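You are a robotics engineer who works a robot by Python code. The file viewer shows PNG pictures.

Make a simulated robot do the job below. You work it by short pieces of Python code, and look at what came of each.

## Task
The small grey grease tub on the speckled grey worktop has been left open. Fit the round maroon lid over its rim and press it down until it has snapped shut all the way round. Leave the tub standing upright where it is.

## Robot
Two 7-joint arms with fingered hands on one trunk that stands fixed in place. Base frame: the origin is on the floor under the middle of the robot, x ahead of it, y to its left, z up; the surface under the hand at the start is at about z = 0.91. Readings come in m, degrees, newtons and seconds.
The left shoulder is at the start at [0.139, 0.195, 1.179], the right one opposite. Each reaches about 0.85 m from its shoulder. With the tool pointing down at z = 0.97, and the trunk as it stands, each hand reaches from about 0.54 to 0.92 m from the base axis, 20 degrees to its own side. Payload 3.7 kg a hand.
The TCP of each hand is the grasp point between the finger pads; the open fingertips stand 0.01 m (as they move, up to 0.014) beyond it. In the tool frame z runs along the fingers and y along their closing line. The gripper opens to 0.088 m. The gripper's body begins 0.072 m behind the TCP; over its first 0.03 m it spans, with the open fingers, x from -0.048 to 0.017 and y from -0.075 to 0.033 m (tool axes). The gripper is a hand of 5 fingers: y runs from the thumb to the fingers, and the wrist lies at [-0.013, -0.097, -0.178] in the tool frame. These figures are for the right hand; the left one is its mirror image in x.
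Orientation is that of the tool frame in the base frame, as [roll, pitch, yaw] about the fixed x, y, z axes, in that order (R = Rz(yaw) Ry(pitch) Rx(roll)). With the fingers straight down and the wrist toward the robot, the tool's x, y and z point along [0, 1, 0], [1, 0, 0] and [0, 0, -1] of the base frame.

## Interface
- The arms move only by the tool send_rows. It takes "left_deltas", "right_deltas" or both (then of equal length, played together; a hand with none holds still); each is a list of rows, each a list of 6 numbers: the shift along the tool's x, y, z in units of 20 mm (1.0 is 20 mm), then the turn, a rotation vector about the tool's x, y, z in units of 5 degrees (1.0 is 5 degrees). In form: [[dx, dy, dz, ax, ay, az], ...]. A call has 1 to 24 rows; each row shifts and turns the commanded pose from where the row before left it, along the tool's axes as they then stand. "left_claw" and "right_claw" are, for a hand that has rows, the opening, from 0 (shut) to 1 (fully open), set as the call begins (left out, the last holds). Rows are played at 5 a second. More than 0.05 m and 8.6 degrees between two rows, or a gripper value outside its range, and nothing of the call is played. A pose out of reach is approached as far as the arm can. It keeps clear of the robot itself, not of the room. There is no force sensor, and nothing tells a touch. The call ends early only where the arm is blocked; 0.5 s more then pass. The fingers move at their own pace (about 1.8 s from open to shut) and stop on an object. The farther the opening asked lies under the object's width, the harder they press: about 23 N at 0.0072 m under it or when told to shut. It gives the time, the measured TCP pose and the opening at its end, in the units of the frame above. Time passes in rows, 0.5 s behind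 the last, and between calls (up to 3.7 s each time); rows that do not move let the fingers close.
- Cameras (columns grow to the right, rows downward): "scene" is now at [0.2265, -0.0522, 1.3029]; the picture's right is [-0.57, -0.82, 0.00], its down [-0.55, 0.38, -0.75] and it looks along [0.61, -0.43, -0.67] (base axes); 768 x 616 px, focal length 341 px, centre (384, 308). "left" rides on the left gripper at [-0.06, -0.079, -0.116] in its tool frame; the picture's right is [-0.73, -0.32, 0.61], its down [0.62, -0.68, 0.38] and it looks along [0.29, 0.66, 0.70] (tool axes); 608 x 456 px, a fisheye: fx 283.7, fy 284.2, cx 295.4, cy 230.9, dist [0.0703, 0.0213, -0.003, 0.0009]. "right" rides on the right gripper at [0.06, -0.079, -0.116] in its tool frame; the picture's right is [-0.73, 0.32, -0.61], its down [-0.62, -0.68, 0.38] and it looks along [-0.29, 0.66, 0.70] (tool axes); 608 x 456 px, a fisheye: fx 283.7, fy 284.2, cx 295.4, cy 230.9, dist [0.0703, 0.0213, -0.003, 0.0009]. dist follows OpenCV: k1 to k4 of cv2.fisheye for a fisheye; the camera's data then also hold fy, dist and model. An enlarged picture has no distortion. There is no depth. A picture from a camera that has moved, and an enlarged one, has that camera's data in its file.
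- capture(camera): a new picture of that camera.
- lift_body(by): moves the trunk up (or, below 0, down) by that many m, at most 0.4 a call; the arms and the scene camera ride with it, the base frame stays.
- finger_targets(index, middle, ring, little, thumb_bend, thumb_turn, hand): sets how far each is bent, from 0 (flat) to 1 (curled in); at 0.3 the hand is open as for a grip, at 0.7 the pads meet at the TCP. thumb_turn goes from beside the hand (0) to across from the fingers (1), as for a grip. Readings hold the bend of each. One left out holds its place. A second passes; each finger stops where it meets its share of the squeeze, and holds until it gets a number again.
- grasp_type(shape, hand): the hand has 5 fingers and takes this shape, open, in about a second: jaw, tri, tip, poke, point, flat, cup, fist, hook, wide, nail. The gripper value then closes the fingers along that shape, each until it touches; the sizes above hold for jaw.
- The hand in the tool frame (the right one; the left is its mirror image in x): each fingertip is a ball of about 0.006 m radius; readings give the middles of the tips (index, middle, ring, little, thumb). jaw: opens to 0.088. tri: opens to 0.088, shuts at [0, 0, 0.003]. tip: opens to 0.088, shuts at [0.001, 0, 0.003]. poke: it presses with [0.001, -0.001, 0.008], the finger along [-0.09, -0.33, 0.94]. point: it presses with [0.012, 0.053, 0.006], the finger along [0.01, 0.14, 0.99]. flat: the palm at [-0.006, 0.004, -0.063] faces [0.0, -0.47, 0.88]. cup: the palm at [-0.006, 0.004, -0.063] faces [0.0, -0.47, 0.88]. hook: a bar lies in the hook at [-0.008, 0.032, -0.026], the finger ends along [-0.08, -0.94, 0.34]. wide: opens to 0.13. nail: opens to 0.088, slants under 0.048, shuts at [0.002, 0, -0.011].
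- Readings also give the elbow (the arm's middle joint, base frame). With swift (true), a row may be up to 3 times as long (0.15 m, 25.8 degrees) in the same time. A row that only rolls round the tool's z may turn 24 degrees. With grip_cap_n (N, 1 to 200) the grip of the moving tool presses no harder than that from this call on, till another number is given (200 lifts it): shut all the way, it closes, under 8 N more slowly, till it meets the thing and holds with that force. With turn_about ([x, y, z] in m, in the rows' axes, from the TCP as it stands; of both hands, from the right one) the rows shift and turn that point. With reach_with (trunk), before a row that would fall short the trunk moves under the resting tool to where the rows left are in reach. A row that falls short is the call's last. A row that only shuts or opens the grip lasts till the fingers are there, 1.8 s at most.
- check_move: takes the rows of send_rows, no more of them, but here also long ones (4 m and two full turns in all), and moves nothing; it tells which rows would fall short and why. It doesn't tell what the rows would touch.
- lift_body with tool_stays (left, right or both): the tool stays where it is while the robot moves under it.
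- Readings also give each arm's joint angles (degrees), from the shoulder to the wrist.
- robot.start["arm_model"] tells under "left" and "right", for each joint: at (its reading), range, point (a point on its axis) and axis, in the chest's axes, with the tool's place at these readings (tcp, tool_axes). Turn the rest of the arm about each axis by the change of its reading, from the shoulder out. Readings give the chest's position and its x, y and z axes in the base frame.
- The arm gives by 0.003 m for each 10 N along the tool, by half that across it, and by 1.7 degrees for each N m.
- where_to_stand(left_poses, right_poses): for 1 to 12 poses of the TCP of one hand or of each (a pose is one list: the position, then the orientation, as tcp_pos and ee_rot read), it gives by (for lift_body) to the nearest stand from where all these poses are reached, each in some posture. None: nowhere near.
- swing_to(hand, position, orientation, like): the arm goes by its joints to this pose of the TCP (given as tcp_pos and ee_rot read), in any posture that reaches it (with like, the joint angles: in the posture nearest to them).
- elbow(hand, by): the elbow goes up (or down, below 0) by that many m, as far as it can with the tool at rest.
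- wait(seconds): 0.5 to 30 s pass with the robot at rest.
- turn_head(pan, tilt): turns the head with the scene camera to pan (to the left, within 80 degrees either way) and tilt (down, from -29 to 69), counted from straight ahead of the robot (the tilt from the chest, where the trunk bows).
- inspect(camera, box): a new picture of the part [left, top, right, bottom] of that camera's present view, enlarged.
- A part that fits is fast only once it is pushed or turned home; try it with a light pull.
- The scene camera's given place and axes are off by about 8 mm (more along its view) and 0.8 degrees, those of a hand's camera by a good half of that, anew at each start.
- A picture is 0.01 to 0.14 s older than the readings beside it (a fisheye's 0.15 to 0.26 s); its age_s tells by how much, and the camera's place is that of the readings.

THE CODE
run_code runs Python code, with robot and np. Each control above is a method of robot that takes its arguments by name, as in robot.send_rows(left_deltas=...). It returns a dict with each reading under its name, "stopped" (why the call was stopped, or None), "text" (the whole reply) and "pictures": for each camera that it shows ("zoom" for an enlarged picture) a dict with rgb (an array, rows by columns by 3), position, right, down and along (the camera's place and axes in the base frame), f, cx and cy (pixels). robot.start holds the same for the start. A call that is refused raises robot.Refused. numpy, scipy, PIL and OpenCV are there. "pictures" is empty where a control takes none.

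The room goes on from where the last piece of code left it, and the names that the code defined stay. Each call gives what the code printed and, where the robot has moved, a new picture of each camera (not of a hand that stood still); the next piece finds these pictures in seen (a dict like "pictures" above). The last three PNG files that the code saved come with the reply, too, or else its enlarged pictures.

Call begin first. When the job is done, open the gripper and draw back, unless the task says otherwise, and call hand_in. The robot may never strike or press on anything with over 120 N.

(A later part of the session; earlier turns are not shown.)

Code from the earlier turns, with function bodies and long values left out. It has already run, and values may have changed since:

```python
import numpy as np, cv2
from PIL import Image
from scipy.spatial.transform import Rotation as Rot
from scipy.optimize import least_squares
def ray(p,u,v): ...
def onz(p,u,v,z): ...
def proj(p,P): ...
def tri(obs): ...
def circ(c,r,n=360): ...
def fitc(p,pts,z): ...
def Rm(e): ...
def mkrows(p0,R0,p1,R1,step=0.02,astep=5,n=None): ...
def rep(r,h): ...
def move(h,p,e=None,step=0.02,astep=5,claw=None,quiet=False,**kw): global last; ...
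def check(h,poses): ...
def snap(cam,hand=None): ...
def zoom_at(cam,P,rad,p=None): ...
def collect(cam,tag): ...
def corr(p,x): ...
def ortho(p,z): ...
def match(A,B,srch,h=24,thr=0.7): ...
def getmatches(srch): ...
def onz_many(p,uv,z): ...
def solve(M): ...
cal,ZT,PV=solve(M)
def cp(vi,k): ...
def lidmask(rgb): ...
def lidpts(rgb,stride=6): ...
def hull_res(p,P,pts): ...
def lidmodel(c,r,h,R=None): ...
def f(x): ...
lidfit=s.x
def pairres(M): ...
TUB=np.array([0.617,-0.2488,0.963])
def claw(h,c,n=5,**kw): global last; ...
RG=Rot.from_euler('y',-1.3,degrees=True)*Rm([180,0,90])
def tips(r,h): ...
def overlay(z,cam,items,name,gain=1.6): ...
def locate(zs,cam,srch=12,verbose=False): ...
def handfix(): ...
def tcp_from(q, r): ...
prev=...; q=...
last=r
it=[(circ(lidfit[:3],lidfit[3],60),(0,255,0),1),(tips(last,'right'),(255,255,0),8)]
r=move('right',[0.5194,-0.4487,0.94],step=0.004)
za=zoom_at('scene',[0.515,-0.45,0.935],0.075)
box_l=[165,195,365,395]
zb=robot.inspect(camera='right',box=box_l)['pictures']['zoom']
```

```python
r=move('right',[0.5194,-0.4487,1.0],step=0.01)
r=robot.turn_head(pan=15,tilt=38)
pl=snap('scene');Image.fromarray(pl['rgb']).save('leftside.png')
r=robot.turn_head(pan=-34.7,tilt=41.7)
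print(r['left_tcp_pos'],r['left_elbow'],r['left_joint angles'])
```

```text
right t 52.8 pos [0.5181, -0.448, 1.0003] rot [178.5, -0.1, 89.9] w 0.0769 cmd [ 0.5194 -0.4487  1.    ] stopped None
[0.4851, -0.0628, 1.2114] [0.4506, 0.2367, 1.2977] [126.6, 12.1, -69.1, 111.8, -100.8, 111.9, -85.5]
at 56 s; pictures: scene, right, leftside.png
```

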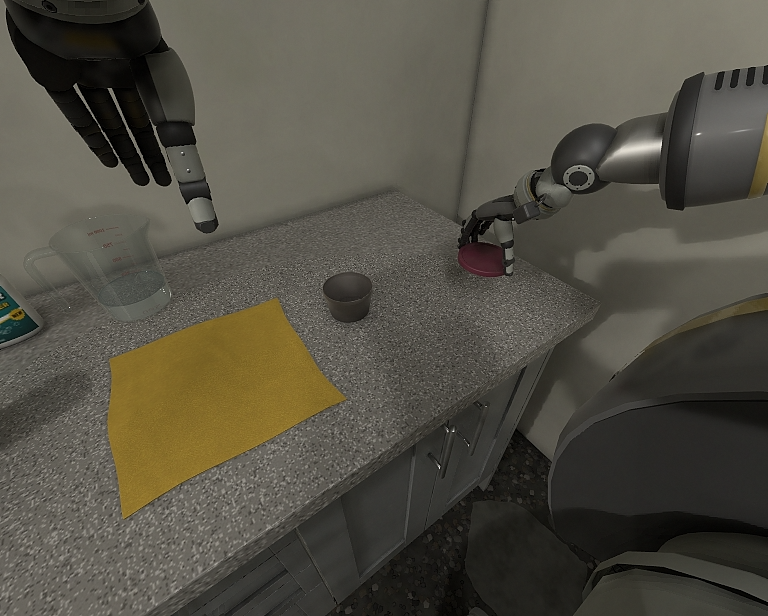

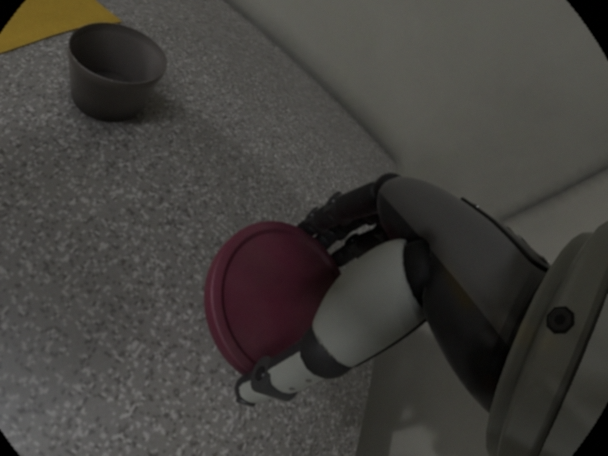

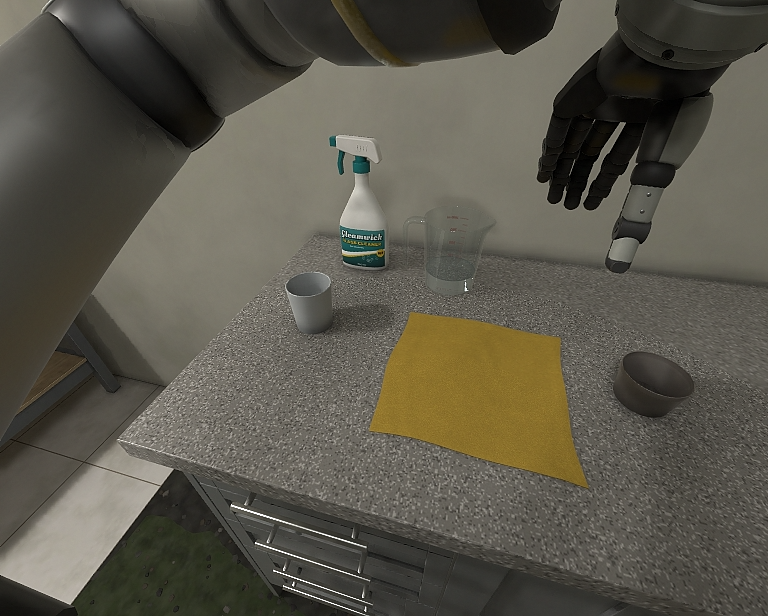

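```python
print(r['right_grip_width'],r['right_bend'],r['right_fingertips'])
for nm,uv in (('cup',(315,322)),('jug',(450,284)),('bottle',(365,264))): print(nm,onz(corr(pl,cal['scene']),*uv,ZT).round(3))
zb1=zb
za=zoom_at('scene',[0.515,-0.45,0.998],0.075)
zb=robot.inspect(camera='right',box=box_l)['pictures']['zoom']
Image.fromarray(cv2.convertScaleAbs(np.hstack([zb1['rgb'],zb['rgb']]),alpha=2)).save('b.png')
Image.fromarray(cv2.convertScaleAbs(za['rgb'],alpha=1.6)).save('a.png')
```

```text
0.0774 [0.35, 0.35, 0.38, 0.41, 0.35, 0.97] [[0.0046, 0.0436, 0.0024], [-0.0087, 0.0453, 0.0031], [-0.0229, 0.0405, 0.0], [-0.0365, 0.041, -0.0136], [-0.0003, -0.0517, 0.0004]]
cup [0.659 0.266 0.912]
jug [0.845 0.044 0.912]
bottle [0.879 0.241 0.912]
at 56 s; pictures: b.png, a.png
```

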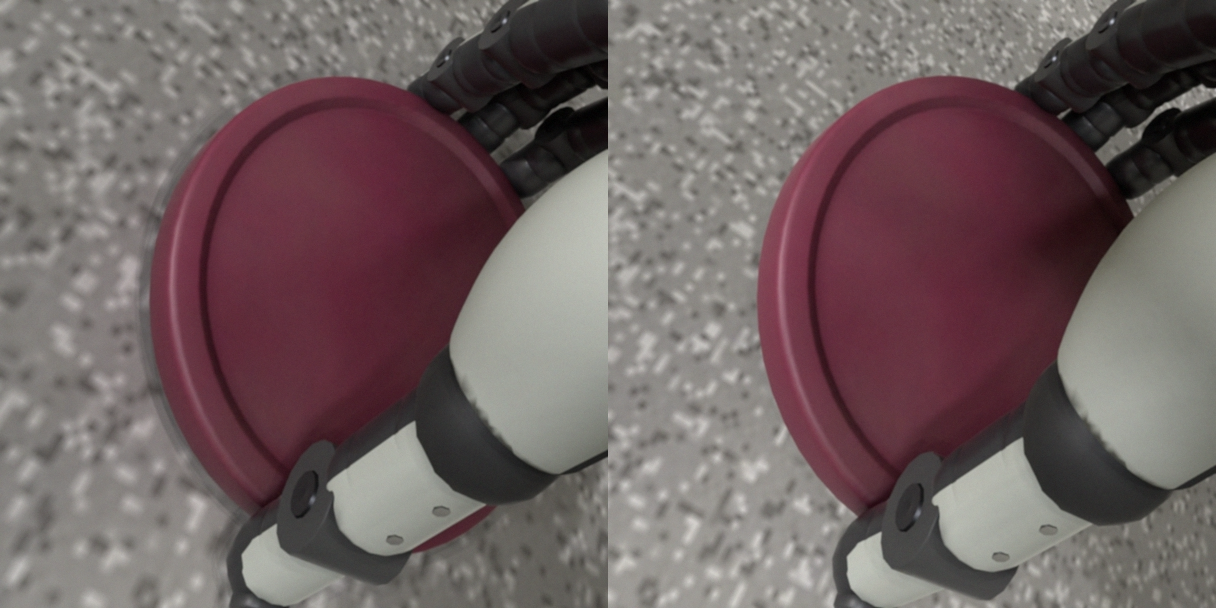

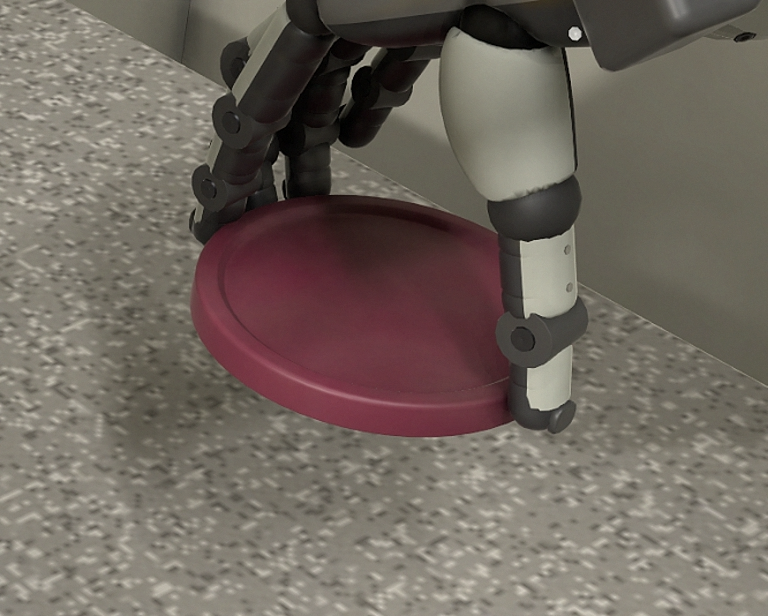

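```python
r=move('right',[0.6215,-0.2453,1.0],step=0.015)
print(r['right_bend'],r['right_fingertips'],r['right_elbow'])
RL=Rm([148,0,15]);PL=np.array([0.655,-0.065,1.01])
camL=PL+RL.apply([-0.06,-0.079,-0.116]);print('cam',camL,'wrist',PL+RL.apply([0.013,-0.097,-0.178]))
d=RL.inv().apply(TUB-camL);d/=np.linalg.norm(d);print(d@[-0.73,-0.32,0.61],d@[0.62,-0.68,0.38],d@[0.29,0.66,0.70])
check('left',[([0.56,-0.02,1.15],[170,0,60]),([0.655,-0.065,1.10],RL),(PL,RL)])
```

```text
right t 59.5 pos [0.6195, -0.2465, 1.0009] rot [178.5, -0.1, 89.8] w 0.0634 cmd [ 0.6215 -0.2453  1.    ] stopped None
[0.41, 0.4, 0.4, 0.41, 0.41, 0.99] [[0.0045, 0.0384, 0.0031], [-0.0091, 0.0381, 0.0032], [-0.0236, 0.0388, 0.0002], [-0.0358, 0.0394, -0.0118], [-0.0009, -0.0388, 0.0014]] [0.3117, -0.4458, 1.0372]
cam [0.56379489 0.0435599  1.06650996] wrist [0.62185314 0.10893391 1.10955039]
0.3310882526389774 -0.17652577119940083 0.9337786611668467
left hand would fall short: row 2, 3 (row 2: joint 7 at its end (1 is at the shoulder); short by 0.031 m and 13.0 degrees; another posture of the arm reaches the last pose; with reach_with the robot looks for a place from which the rows are in reach)
left fingertips at the last pose, as now bent (base frame): [[0.662, -0.109, 1.034], [0.675, -0.107, 1.034], [0.689, -0.102, 1.036], [0.699, -0.088, 1.049], [0.645, -0.026, 0.983]]
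at 60 s; pictures: scene, right
```

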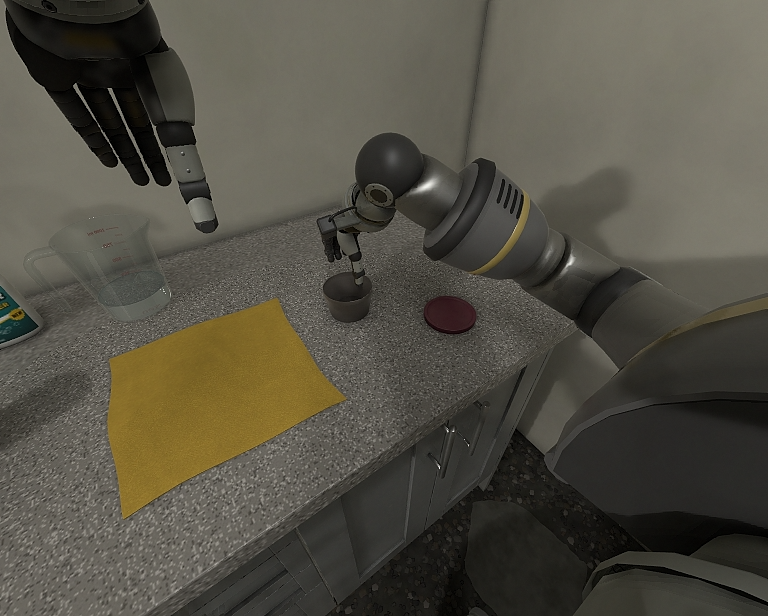

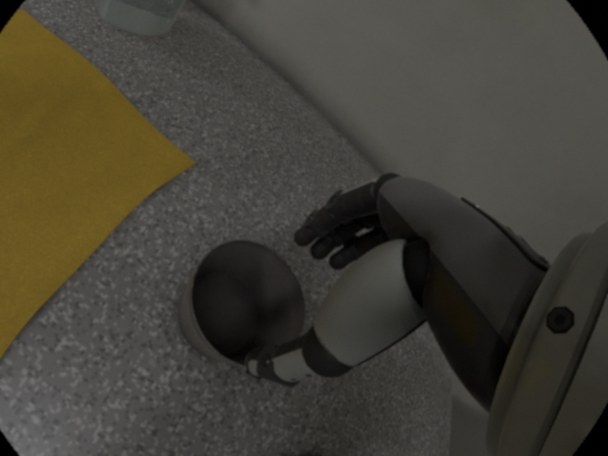

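```python
P=onz(corr(seen['scene'],cal['scene']),450,313,0.918);print(P)
za=zoom_at('scene',P,0.07)
Image.fromarray(cv2.convertScaleAbs(za['rgb'],alpha=1.6)).save('a.png')
print(last['right_joint angles'],last['right_elbow'])
```

```text
[ 0.50728154 -0.38022476  0.918     ]
[61.8, 51.0, -31.9, 117.5, 45.3, -90.3, 40.9] [0.3117, -0.4458, 1.0372]
at 60 s; pictures: a.png
```

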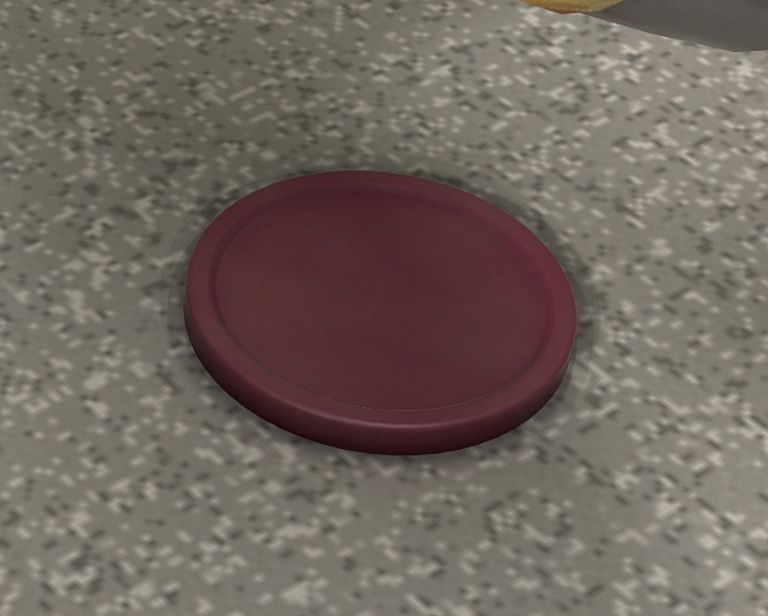

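```python
LID=np.array([0.507,-0.380,0.916])
r=move('right',[0.507,-0.378,1.0],step=0.015);print(r['right_elbow'],r['right_joint angles'])
def ft(**k):
    global last
    last=robot.finger_targets(hand='right',**k);print(k,last['right_grip_width'],last['right_bend'],last['right_fingertips']);return last
r=robot.grasp_type(shape='tri',hand='right');print('tri',r['right_grip_width'],r['right_bend'],r['right_fingertips'])
claw('right',1.0,5)
z_a=zoom_at('scene',[0.507,-0.378,1.02],0.085)
claw('right',0.85,5)
ft(index=0.22,middle=0.22,thumb_bend=0.22)
z_b=zoom_at('scene',[0.507,-0.378,1.02],0.085)
ft(index=0.3,middle=0.3,thumb_bend=0.3,ring=0.1,little=0.1)
z_c=zoom_at('scene',[0.507,-0.378,1.02],0.085)
```

```text
right t 62.4 pos [0.506, -0.3797, 1.0003] rot [178.4, -0.2, 90.0] w 0.0634 cmd [ 0.507 -0.378  1.   ] stopped None
[0.1422, -0.518, 1.2732] [33.2, 108.0, -27.8, 128.7, 67.7, -40.2, 48.4]
tri 0.0818 [0.32, 0.3, 0.92, 0.93, 0.34, 0.98] [[0.0067, 0.0478, 0.0025], [-0.0074, 0.049, 0.0044], [-0.0209, -0.006, -0.0424], [-0.0304, -0.0079, -0.047], [0.0002, -0.0497, 0.0011]]
1.0 0.082 [0.32, 0.3, 0.95, 0.96, 0.34, 0.98] [[0.0066, 0.0466, 0.0027], [-0.0067, 0.0501, 0.0043], [-0.0209, -0.0058, -0.0474], [-0.031, -0.0069, -0.0513], [0.0002, -0.0497, 0.0011]] [0.5061, -0.3776, 0.9997] [178.6, -0.1, 90.1]
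0.85 0.0765 [0.38, 0.36, 0.95, 0.96, 0.37, 0.98] [[0.0068, 0.0385, 0.0062], [-0.007, 0.0431, 0.0031], [-0.0212, -0.0051, -0.0464], [-0.031, -0.0069, -0.0513], [0.0, -0.0437, 0.0023]] [0.5061, -0.3776, 0.9997] [178.6, -0.1, 90.1]
{'index': 0.22, 'middle': 0.22, 'thumb_bend': 0.22} 0.0776 [0.38, 0.23, 0.95, 0.96, 0.26, 0.98] [[0.0046, 0.0373, 0.0062], [-0.0089, 0.0592, 0.002], [-0.0212, -0.0051, -0.0464], [-0.031, -0.0069, -0.0513], [-0.0017, -0.0549, -0.0016]]
{'index': 0.3, 'middle': 0.3, 'thumb_bend': 0.3, 'ring': 0.1, 'little': 0.1} 0.0728 [0.38, 0.3, 0.85, 0.88, 0.33, 0.98] [[0.0046, 0.0373, 0.0062], [-0.0091, 0.05, 0.003], [-0.0218, -0.0028, -0.033], [-0.0321, -0.0054, -0.0414], [-0.0023, -0.0497, 0.0011]]
at 69 s; pictures: scene, right, 142_zoom.png, 146_zoom.png, 149_zoom.png
```

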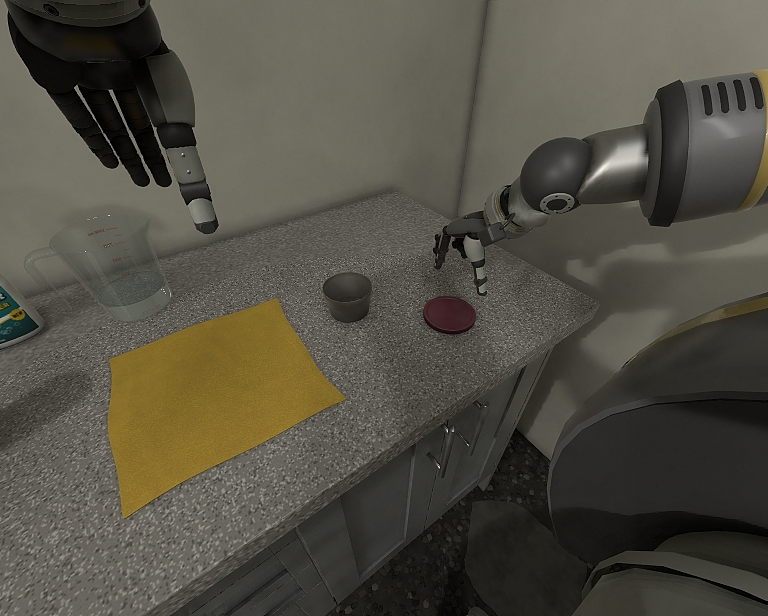

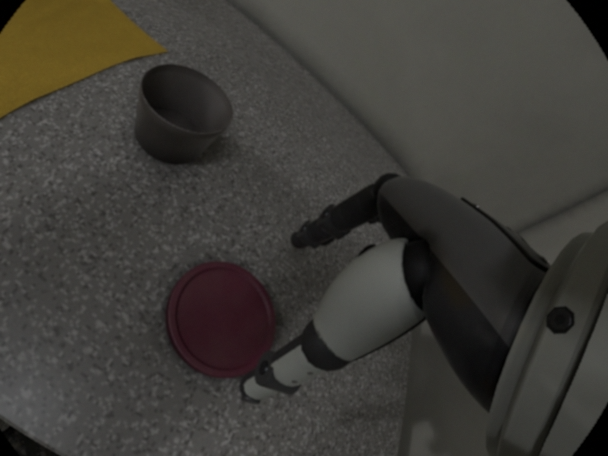

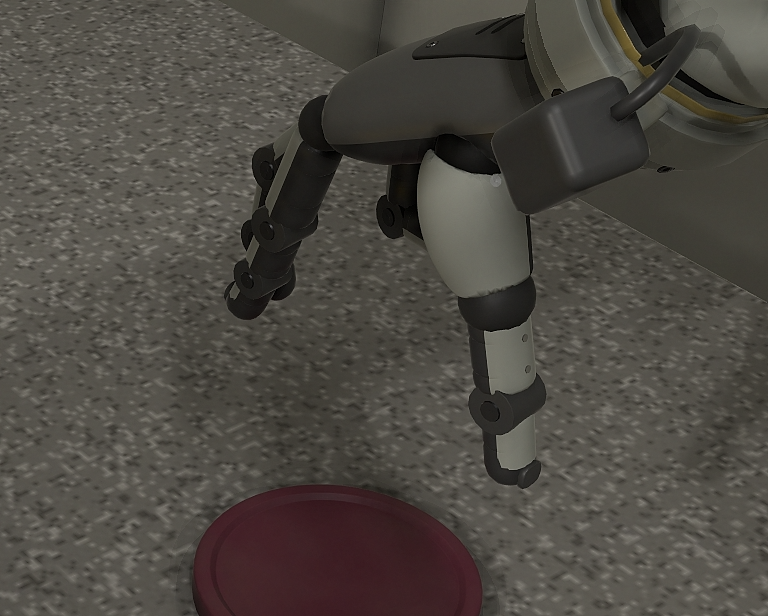

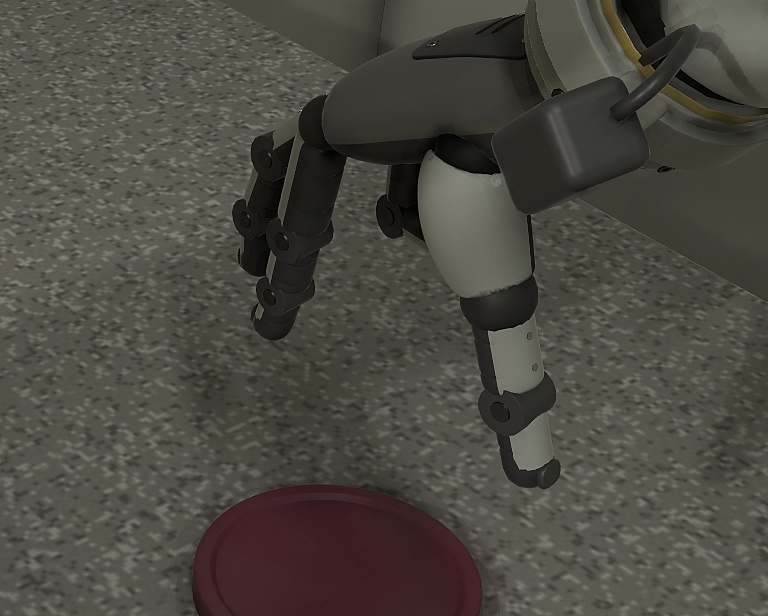

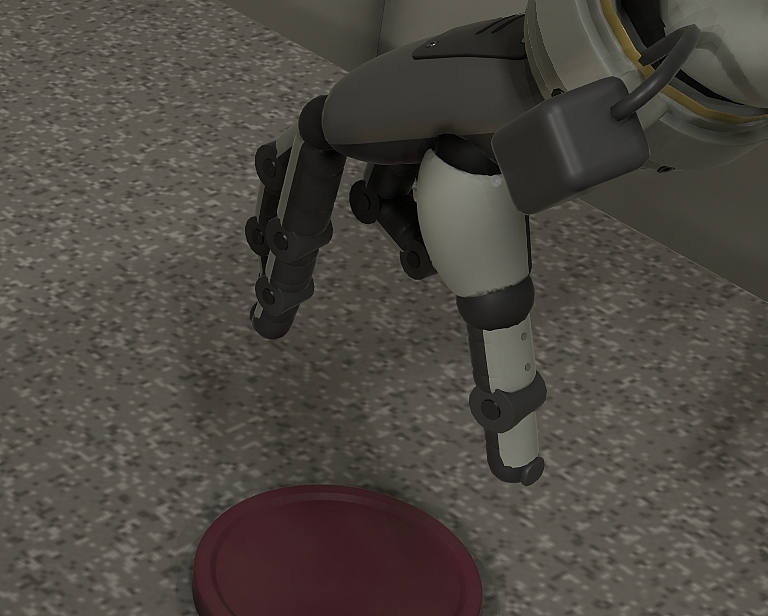

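```python
r=robot.send_rows(right_deltas=[[0]*6],grip_cap_n=200)
r=robot.grasp_type(shape='wide',hand='right')
claw('right',0.8,8)
def fit_lid(obs,x0,tilt=False,r=0.0438,h=0.0086,fixz=None):
    def un(x):
        c=np.array([x[0],x[1],x[2] if fixz is None else fixz]);R=Rot.from_rotvec([x[3],x[4],0]) if tilt else None
        return c,R
    def f(x):
        c,R=un(x)
        return np.concatenate([hull_res(p,lidmodel(c,r,h,R),q)*np.linalg.norm(np.array(x0)-p['position'])/p['f']*1000 for p,q in obs]+[x[3:]*0.1,[(x[2]-x0[2])*0.1]])
    s=least_squares(f,[*x0,0,0],loss='soft_l1',f_scale=0.3,x_scale=[.001]*3+[.02]*2)
    s=least_squares(f,s.x,loss='cauchy',f_scale=0.15,x_scale=[.001]*3+[.02]*2)
    c,R=un(s.x);print('lid',c.round(4),'tilt about x,y',np.degrees(s.x[3:]).round(1) if tilt else '', 'res',np.median(np.abs(s.fun)).round(2),len(s.fun));return c,R
def fixcam(cam,pts=((0.50,-0.30,0.912),(0.62,-0.38,0.912),(0.66,-0.2,0.912)),rad=0.08):
    p=snap(cam);zs=[z for z in (zoom_at(cam,P,rad,p) for P in pts) if z is not None]
    return locate(zs,cam,verbose=True)
xs=fixcam('scene');xr=fixcam('right',((0.50,-0.32,0.912),(0.6,-0.36,0.912),(0.55,-0.27,0.912)))
zs_=zoom_at('scene',LID,0.07);zr_=zoom_at('right',LID,0.065)
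obs=[(corr(zs_,xs),lidpts(zs_['rgb'])),(corr(zr_,xr),lidpts(zr_['rgb']))]
c,_=fit_lid(obs,[0.507,-0.38,0.912]);c,_=fit_lid(obs,[0.507,-0.38,0.912],tilt=True)
def ov(z,x,items,gain=1.7):
    q=corr(z,x);im=cv2.convertScaleAbs(z['rgb'],alpha=gain).copy()
    for P,col,rad in items:
        for u,v in proj(q,P): cv2.circle(im,(int(u),int(v)),rad,col,-1 if rad<3 else 1)
    return im
def side(*ims,name='a.png',H=608):
    Image.fromarray(np.hstack([cv2.resize(i,(int(i.shape[1]*H/i.shape[0]),H)) for i in ims])).save(name)
ts=zoom_at('scene',TUB-[0,0,0.02],0.07);tr=zoom_at('right',TUB-[0,0,0.02],0.07)
it=[(circ(TUB,0.0403,60),(0,255,0),1)]
side(ov(ts,xs,it),ov(tr,xr,it,2.3))
```

```text
0.8 0.1032 [0.25, 0.25, 0.23, 0.18, 0.0, 1.0] [[0.0042, 0.0563, -0.002], [-0.0095, 0.0576, -0.0008], [-0.0234, 0.0593, -0.004], [-0.0361, 0.0552, -0.0221], [0.0001, -0.0588, -0.003]] [0.5061, -0.3776, 0.9997] [178.6, -0.1, 90.1]
n 213 res 0.02137861936080121 d [ 0.2 -0.3 -0.3] [-0.02 -0.02  0.  ]
n 190 res 0.01785779182372771 d [ 0.8  1.1 -0.6] [ 0.03 -0.03  0.04]
lid [ 0.5073 -0.38    0.9116] tilt about x,y  res 0.13 350
lid [ 0.5073 -0.3799  0.9117] tilt about x,y [0.2 0.3] res 0.09 350
at 73 s; pictures: scene, right, a.png
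```

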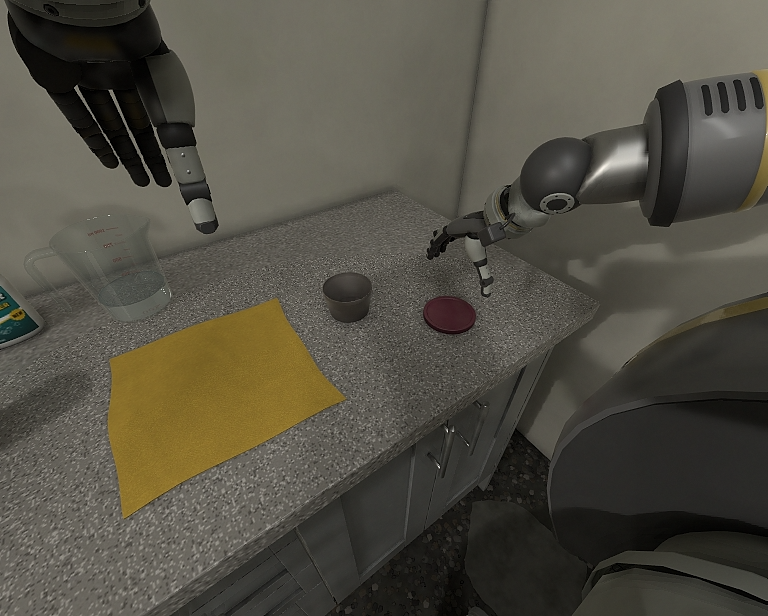

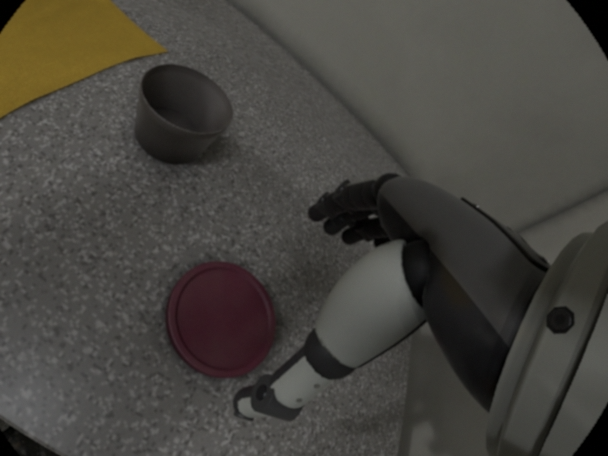

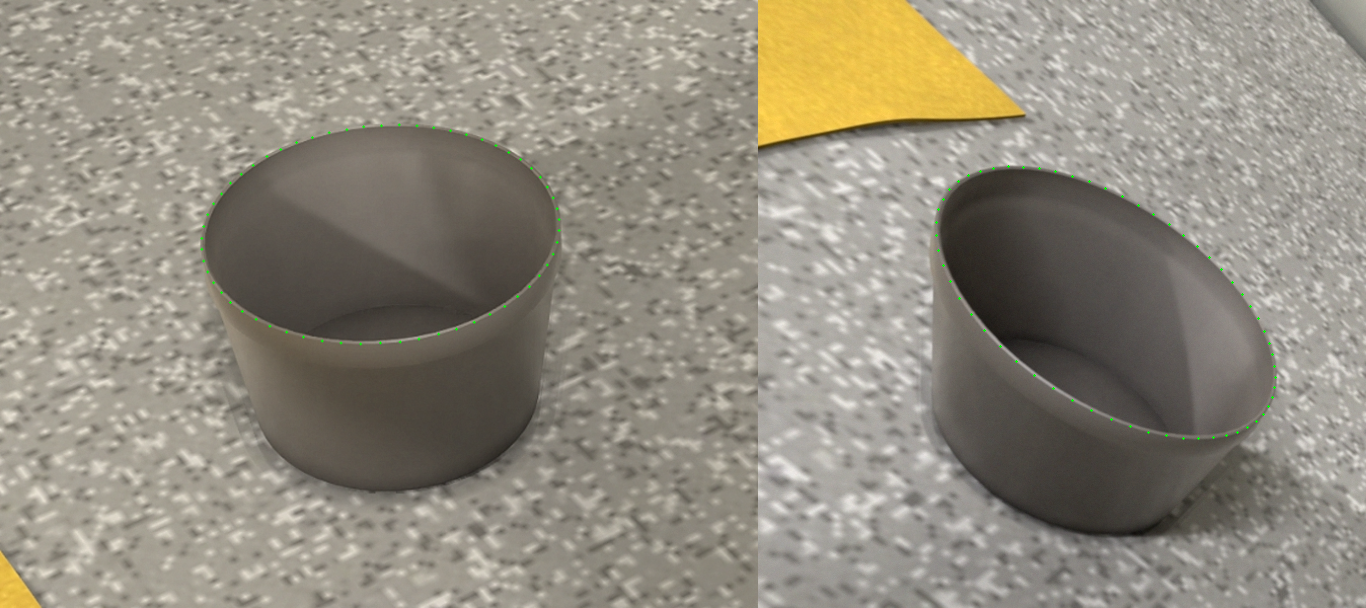

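```python
LID=np.array([0.5073,-0.380,0.916])
for roll,psi in ((148,35),(140,40),(150,45)):
    RL=Rm([roll,0,psi]);camL=np.array([0.57,0.02,1.055]);PL=camL-RL.apply([-0.06,-0.079,-0.116])
    d=RL.inv().apply(TUB-camL);d/=np.linalg.norm(d)
    print(roll,psi,'tcp',PL.round(3),'wrist',(PL+RL.apply([0.013,-0.097,-0.178])).round(3),np.round([d@[-0.73,-0.32,0.61],d@[0.62,-0.68,0.38],d@[0.29,0.66,0.70]],2))
    check('left',[([0.58,-0.02,1.17],[170,0,70]),(PL+[0,0,0.08],RL),(PL,RL)])
```

```text
148 35 tcp [ 0.693 -0.051  0.998] wrist [0.602 0.101 1.098] [ 0.56 -0.35  0.76]
every row is in reach
left fingertips at the last pose, as now bent (base frame): [[0.714, -0.09, 1.023], [0.726, -0.083, 1.022], [0.736, -0.074, 1.025], [0.741, -0.058, 1.037], [0.669, -0.018, 0.971]]
140 40 tcp [ 0.703 -0.045  1.017] wrist [0.591 0.108 1.091] [ 0.68 -0.29  0.68]
every row is in reach
left fingertips at the last pose, as now bent (base frame): [[0.724, -0.08, 1.047], [0.736, -0.072, 1.047], [0.746, -0.061, 1.049], [0.748, -0.044, 1.06], [0.679, -0.018, 0.984]]
150 45 tcp [ 0.702 -0.027  0.994] wrist [0.589 0.105 1.1  ] [ 0.64 -0.43  0.64]
every row is in reach
left fingertips at the last pose, as now bent (base frame): [[0.729, -0.063, 1.017], [0.74, -0.054, 1.016], [0.749, -0.043, 1.019], [0.752, -0.027, 1.032], [0.672, 0.002, 0.968]]
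at 73 s; pictures: scene
```

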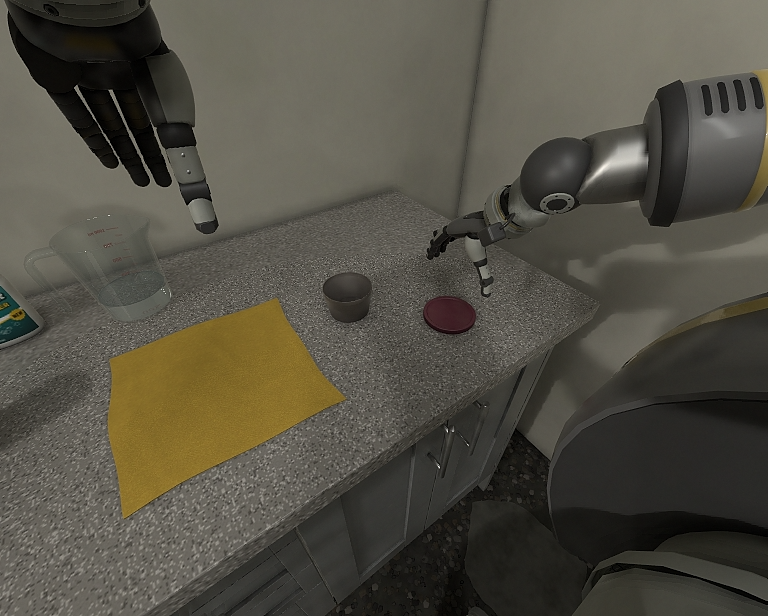

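```python
RL=Rm([148,0,35]);camL=np.array([0.545,0.005,1.062]);PL=camL-RL.apply([-0.06,-0.079,-0.116])
for p,e in [([0.57,-0.03,1.17],[170,0,70]),(PL+[0,0,0.08],RL),(PL,RL)]:
    r=move('left',p,e);print(r['left_elbow'],r['left_joint angles'])
    if r['stopped']: break
robot.wait(seconds=0.5)
xl=fixcam('left',((0.55,-0.22,0.912),(0.70,-0.25,0.912),(0.55,-0.33,0.912)),0.07)
tl=zoom_at('left',TUB-[0,0,0.01],0.07)
side(ov(tl,xl,[(circ(TUB,0.0403,60),(0,255,0),1)]))
```

```text
left t 74.9 pos [0.57, -0.0298, 1.17] rot [169.9, 0.0, 70.0] w 0.0875 cmd [ 0.57 -0.03  1.17] stopped None
[0.4373, 0.3252, 1.2595] [121.7, 28.0, -77.9, 116.2, -114.4, 84.1, -110.6]
left t 77.2 pos [0.6668, -0.0673, 1.0844] rot [148.1, -0.1, 35.0] w 0.0875 cmd [ 0.6678 -0.0658  1.0855] stopped None
[0.4351, 0.3555, 1.1639] [103.1, 33.8, -83.4, 101.5, -117.4, 28.6, -153.6]
left t 78.4 pos [0.668, -0.0664, 1.0067] rot [148.1, 0.0, 35.0] w 0.0875 cmd [ 0.6678 -0.0658  1.0055] stopped None
[0.4268, 0.3524, 1.1086] [93.4, 33.3, -84.0, 99.8, -127.7, 23.9, -152.2]
n 0 res 0.0 d [0. 0. 0.] [0. 0. 0.]
at 79 s; pictures: scene, left, a.png
```

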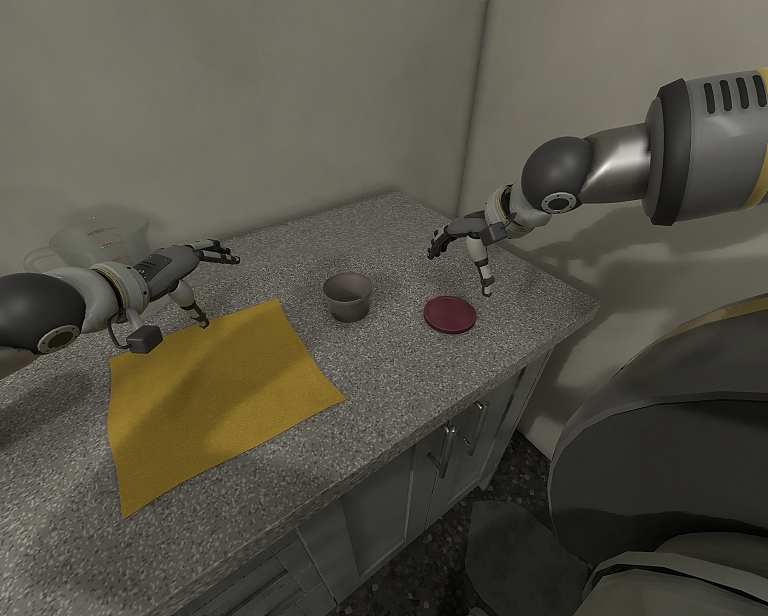

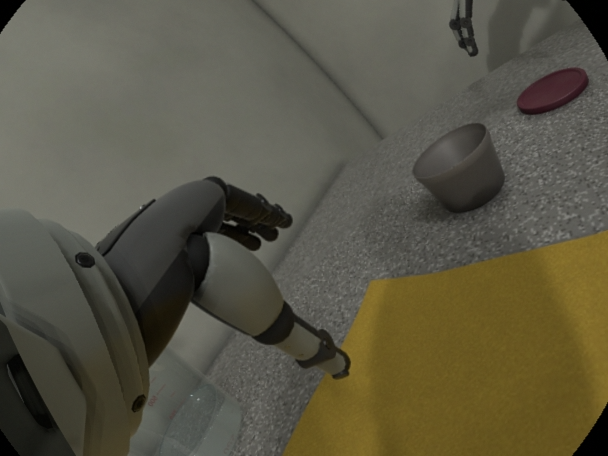

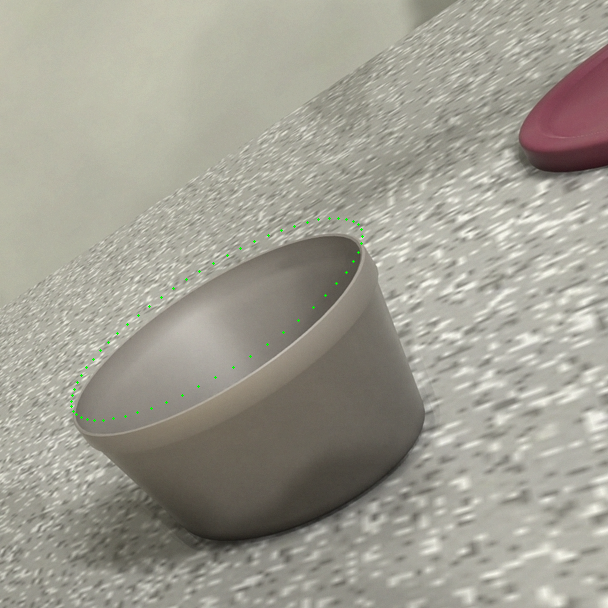

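```python
p=snap('left');LP=((0.55,-0.22,0.912),(0.70,-0.25,0.912),(0.55,-0.31,0.912),(0.63,-0.19,0.912))
zs=[z for z in (zoom_at('left',P,0.06,p) for P in LP) if z is not None]
cal['left']=locate(zs,'left',srch=40,verbose=True)
cal['left']=locate(zs,'left',srch=12,verbose=True);xl=cal['left'];print(xl)
zl_=zoom_at('left',LID,0.065,p)
side(ov(tl,xl,[(circ(TUB,0.0403,60),(0,255,0),1)]),ov(zl_,xl,[(circ([0.5073,-0.38,0.9117],0.0438,60),(0,255,0),1),(circ([0.5073,-0.38,0.9203],0.0423,60),(0,255,255),1)]))
```

```text
n 224 res 0.04443703979872815 d [ 0.8 -5.8 -1.5] [-0.24 -0.43  0.13]
n 232 res 0.038292529633665584 d [ 0.  0. -0.] [ 0. -0. -0.]
[ 0.00515218 -0.00481992 -0.01141939 -0.01083994 -0.00969435 -0.00367592]
at 79 s; pictures: a.png
```

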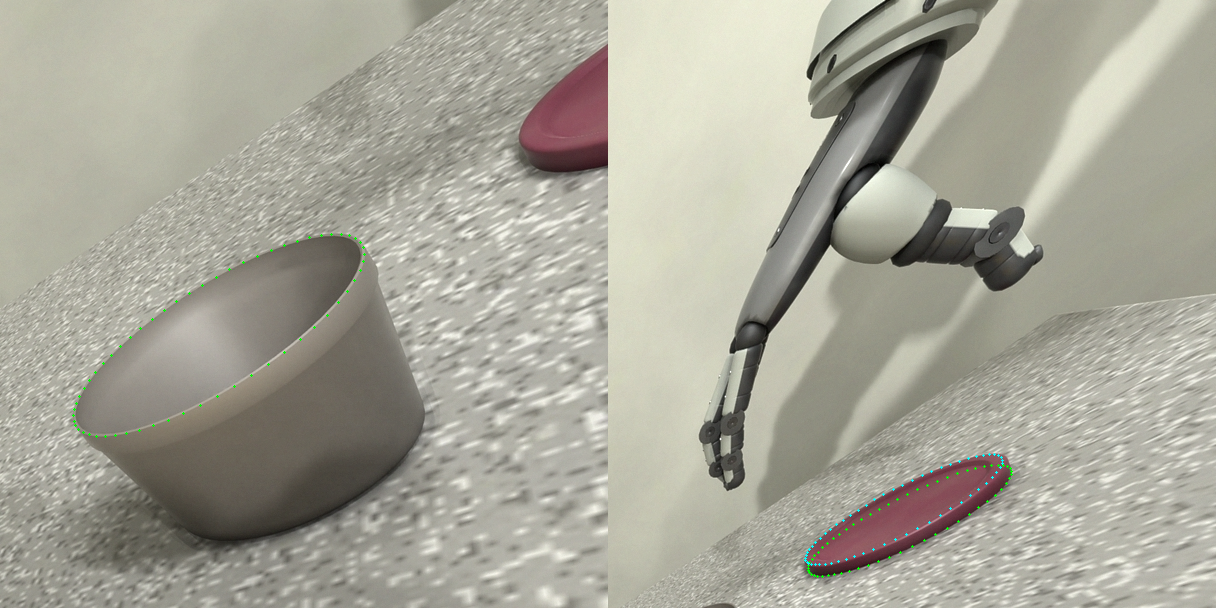

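```python
def upright(z,x,P,rad,W=800,H=560,gain=1.7,items=()):
    q=corr(z,x);a=np.array(P,float)-q['position'];d=np.linalg.norm(a);a/=d
    rt=np.cross(a,[0,0,1.]);rt/=np.linalg.norm(rt);dn=np.cross(a,rt)
    v={'position':q['position'],'right':rt,'down':dn,'along':a,'f':W/2/rad*d,'cx':W/2,'cy':H/2}
    uu,vv=np.meshgrid(np.arange(W)+.5,np.arange(H)+.5)
    D=a+((uu-v['cx'])/v['f'])[...,None]*rt+((vv-v['cy'])/v['f'])[...,None]*dn
    uv=proj(q,q['position']+D.reshape(-1,3)).astype(np.float32)-0.5
    im=cv2.remap(z['rgb'],uv[:,0].reshape(H,W),uv[:,1].reshape(H,W),cv2.INTER_CUBIC)
    im=cv2.convertScaleAbs(im,alpha=gain)
    for Q,col,r_ in items:
        for u,w in proj(v,Q): cv2.circle(im,(int(u),int(w)),r_,col,-1 if r_<3 else 1)
    return im
def zoom3(cam,P,rad,p=None):
    if p is None: p=snap(cam)
    P=np.array(P,float);Q=np.vstack([circ(P+[0,0,dz],rad,24) for dz in (-0.4*rad,0.4*rad)])
    uv=proj(p,Q);lo,hi=uv.min(0),uv.max(0);H,W=p['rgb'].shape[:2]
    box=[max(0,lo[0]),max(0,lo[1]),min(W,hi[0]),min(H,hi[1])]
    return robot.inspect(camera=cam,box=[int(round(b)) for b in box])['pictures']['zoom']
for t in (0.25,0.5,0.75,1.0,0.5,0.0):
    r=move('right',(1-t)*np.array([0.507,-0.378,1.0])+t*np.array([0.6215,-0.2453,1.0]),step=0.012,quiet=True)
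    print(t,r['time'],r['right_tcp_pos'],r['right_ee_rot'],r['right_elbow'],r['right_joint angles'])
```

```text
0.25 80.2 [0.5337, -0.3475, 1.0001] [178.4, -0.1, 90.1] [0.1756, -0.5234, 1.1343] [26.4, 81.8, -4.9, 127.6, 61.6, -68.1, 41.5]
0.5 81.5 [0.562, -0.3114, 0.9993] [178.6, -0.1, 90.0] [0.2287, -0.5002, 1.0679] [45.3, 67.0, -17.7, 125.4, 54.6, -81.6, 39.6]
0.75 82.6 [0.5908, -0.2787, 0.9997] [178.6, -0.1, 90.0] [0.2737, -0.4687, 1.0423] [54.4, 57.6, -24.7, 121.9, 49.1, -87.9, 39.7]
1.0 83.7 [0.6211, -0.2462, 0.9989] [178.6, -0.1, 90.0] [0.3113, -0.4381, 1.0319] [60.7, 49.6, -30.1, 117.1, 44.4, -91.1, 39.6]
0.5 85.7 [0.5641, -0.3127, 0.9992] [178.4, -0.1, 90.0] [0.2259, -0.4954, 1.0694] [45.1, 66.5, -17.5, 125.2, 54.2, -81.7, 39.4]
0.0 87.9 [0.5051, -0.3787, 1.0008] [178.6, -0.2, 89.9] [0.1426, -0.5144, 1.2787] [30.3, 109.0, -26.4, 128.6, 67.2, -38.8, 49.5]
at 88 s; pictures: scene
```

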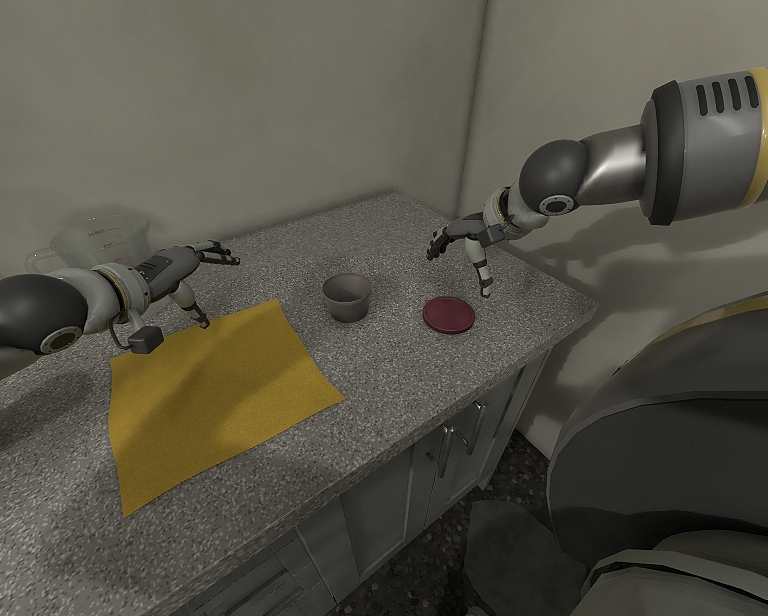

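```python
move('right',[0.5078,-0.3775,0.94],RG,step=0.012)
claw('right',0.77,3)
r=move('right',[0.5078,-0.3775,0.9172],step=0.005);print(r['right_elbow'],r['right_fingertips'])
def sideview(P,rad=0.068,items=()):
    return upright(zoom3('left',P,rad),cal['left'],P,rad,W=900,H=480,items=items)
i0=sideview([0.5073,-0.38,0.93])
r=claw('right',0.55,10,grip_cap_n=12);print(tips(r,'right').round(4))
i1=sideview([0.5073,-0.38,0.93])
Image.fromarray(np.vstack([i0,i1])).save('a.png')
za=zoom_at('scene',[0.5073,-0.38,0.92],0.07);Image.fromarray(cv2.convertScaleAbs(za['rgb'],alpha=1.7)).save('b.png')
```

```text
right t 89.5 pos [0.5065, -0.3771, 0.9397] rot [178.5, -0.2, 90.1] w 0.1032 cmd [ 0.5078 -0.3775  0.94  ] stopped None
0.77 0.0982 [0.26, 0.26, 0.25, 0.23, 0.09, 0.98] [[0.0044, 0.0556, -0.0007], [-0.0099, 0.0557, -0.0001], [-0.0238, 0.0568, -0.0042], [-0.037, 0.053, -0.0202], [0.0002, -0.0566, -0.0024]] [0.5064, -0.3771, 0.9397] [178.6, -0.1, 90.0]
right t 91.6 pos [0.5076, -0.3775, 0.9164] rot [178.6, -0.2, 90.0] w 0.0982 cmd [ 0.5078 -0.3775  0.9172] stopped None
[0.1575, -0.5284, 1.2153] [[0.0044, 0.0556, -0.0007], [-0.0099, 0.0557, -0.0001], [-0.0238, 0.0568, -0.0042], [-0.037, 0.053, -0.0202], [0.0002, -0.0566, -0.0024]]
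0.55 0.0828 [0.31, 0.31, 0.36, 0.36, 0.35, 0.97] [[0.0051, 0.049, 0.0022], [-0.0097, 0.0489, 0.0032], [-0.0229, 0.0439, 0.0005], [-0.037, 0.0439, -0.0143], [-0.0007, -0.049, 0.0021]] [0.5079, -0.3787, 0.9195] [178.6, -0.1, 90.0]
[[ 0.5569 -0.3736  0.9185]
 [ 0.5569 -0.3884  0.9175]
 [ 0.5518 -0.4016  0.92  ]
 [ 0.5514 -0.4157  0.9348]
 [ 0.459  -0.3794  0.9162]]
at 94 s; pictures: scene, right, a.png, b.png
```

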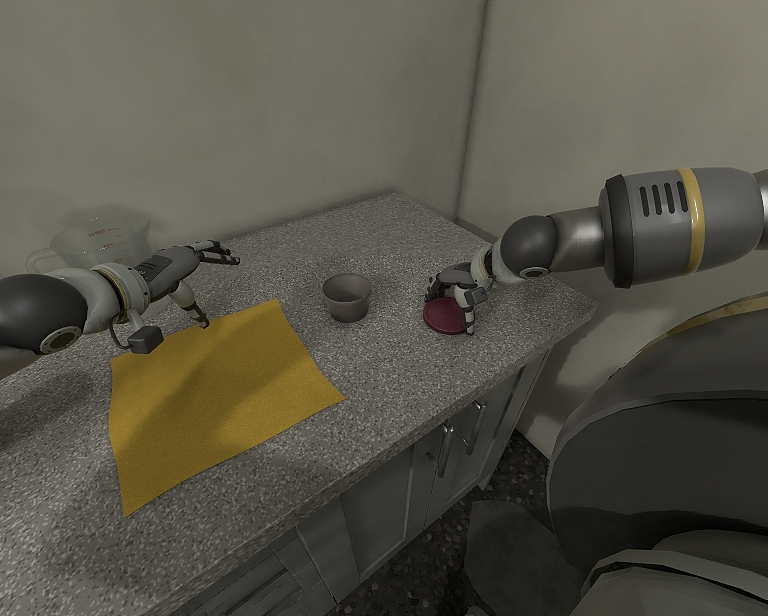

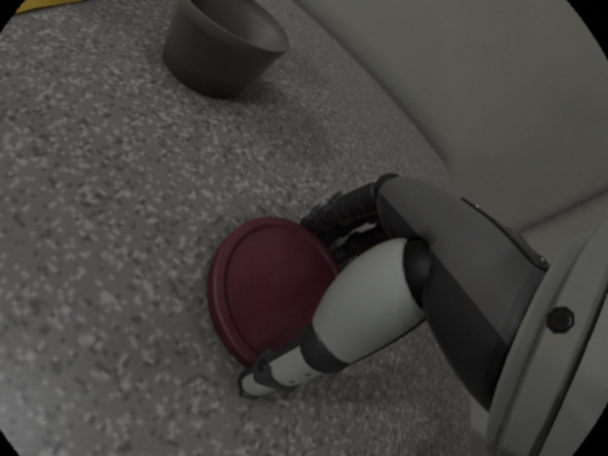

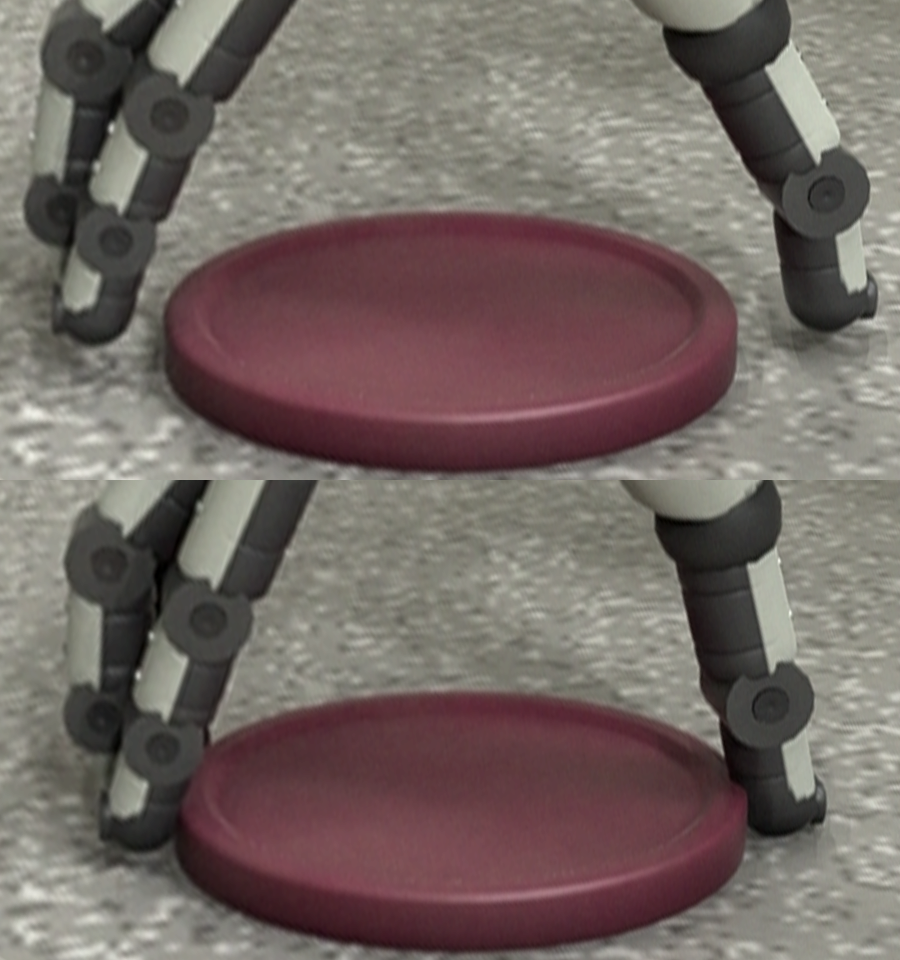

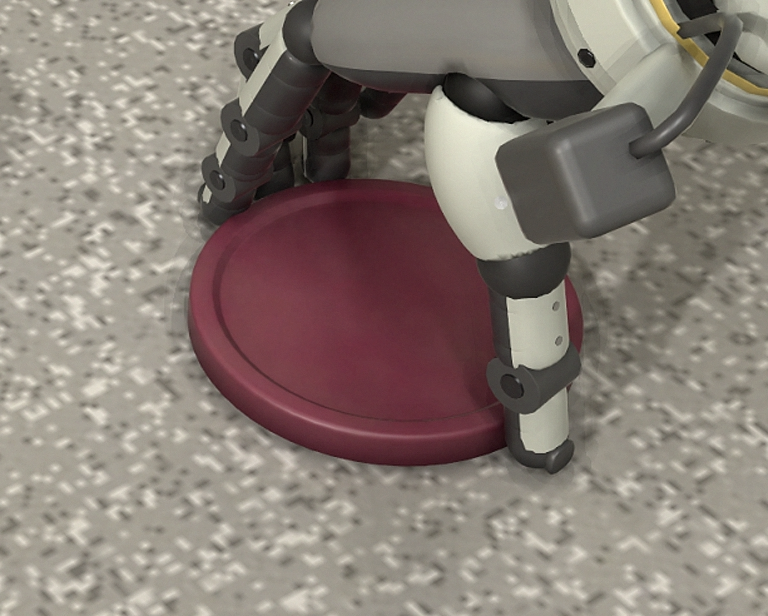

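```python
claw('right',0.76,4)
RG=Rot.from_euler('y',0.8,degrees=True)*Rm([180,0,90])
r=move('right',[0.5068,-0.3775,0.9175],RG,step=0.005);print(r['right_fingertips'])
r=claw('right',0.55,10,grip_cap_n=12);T=tips(r,'right');print(T.round(4))
foot=T[[0,1,4]].copy();foot[:,2]=ZT
i1=sideview([0.5073,-0.38,0.93],items=[(foot,(0,255,0),2),(T[[0,1,4]],(255,255,0),4)])
Image.fromarray(i1).save('a.png')
za=zoom_at('scene',[0.5073,-0.38,0.92],0.07);Image.fromarray(cv2.convertScaleAbs(za['rgb'],alpha=1.7)).save('b.png')
```

```text
0.76 0.098 [0.28, 0.27, 0.26, 0.23, 0.13, 0.97] [[0.0047, 0.0547, -0.0007], [-0.0103, 0.055, 0.0003], [-0.023, 0.0562, -0.0028], [-0.037, 0.0529, -0.0199], [-0.0001, -0.0564, -0.001]] [0.5073, -0.3793, 0.9176] [178.5, 0.0, 89.9]
right t 97.2 pos [0.5056, -0.3777, 0.9174] rot [-179.2, -0.2, 90.0] w 0.0981 cmd [ 0.5068 -0.3775  0.9175] stopped None
[[0.0047, 0.0547, -0.0007], [-0.0103, 0.055, 0.0003], [-0.023, 0.0562, -0.0028], [-0.0364, 0.0528, -0.0197], [-0.0003, -0.0559, -0.0023]]
0.55 0.0831 [0.3, 0.31, 0.35, 0.37, 0.34, 0.97] [[0.0054, 0.0496, 0.0016], [-0.01, 0.0482, 0.0038], [-0.0233, 0.0449, 0.0001], [-0.0362, 0.0435, -0.0139], [-0.0004, -0.0477, 0.0014]] [0.5073, -0.3763, 0.9196] [-179.6, -0.1, 90.0]
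[[ 0.5569 -0.3709  0.9177]
 [ 0.5555 -0.3863  0.9154]
 [ 0.5522 -0.3996  0.9191]
 [ 0.5509 -0.4125  0.9331]
 [ 0.4596 -0.3767  0.9185]]
at 100 s; pictures: scene, a.png, b.png
```

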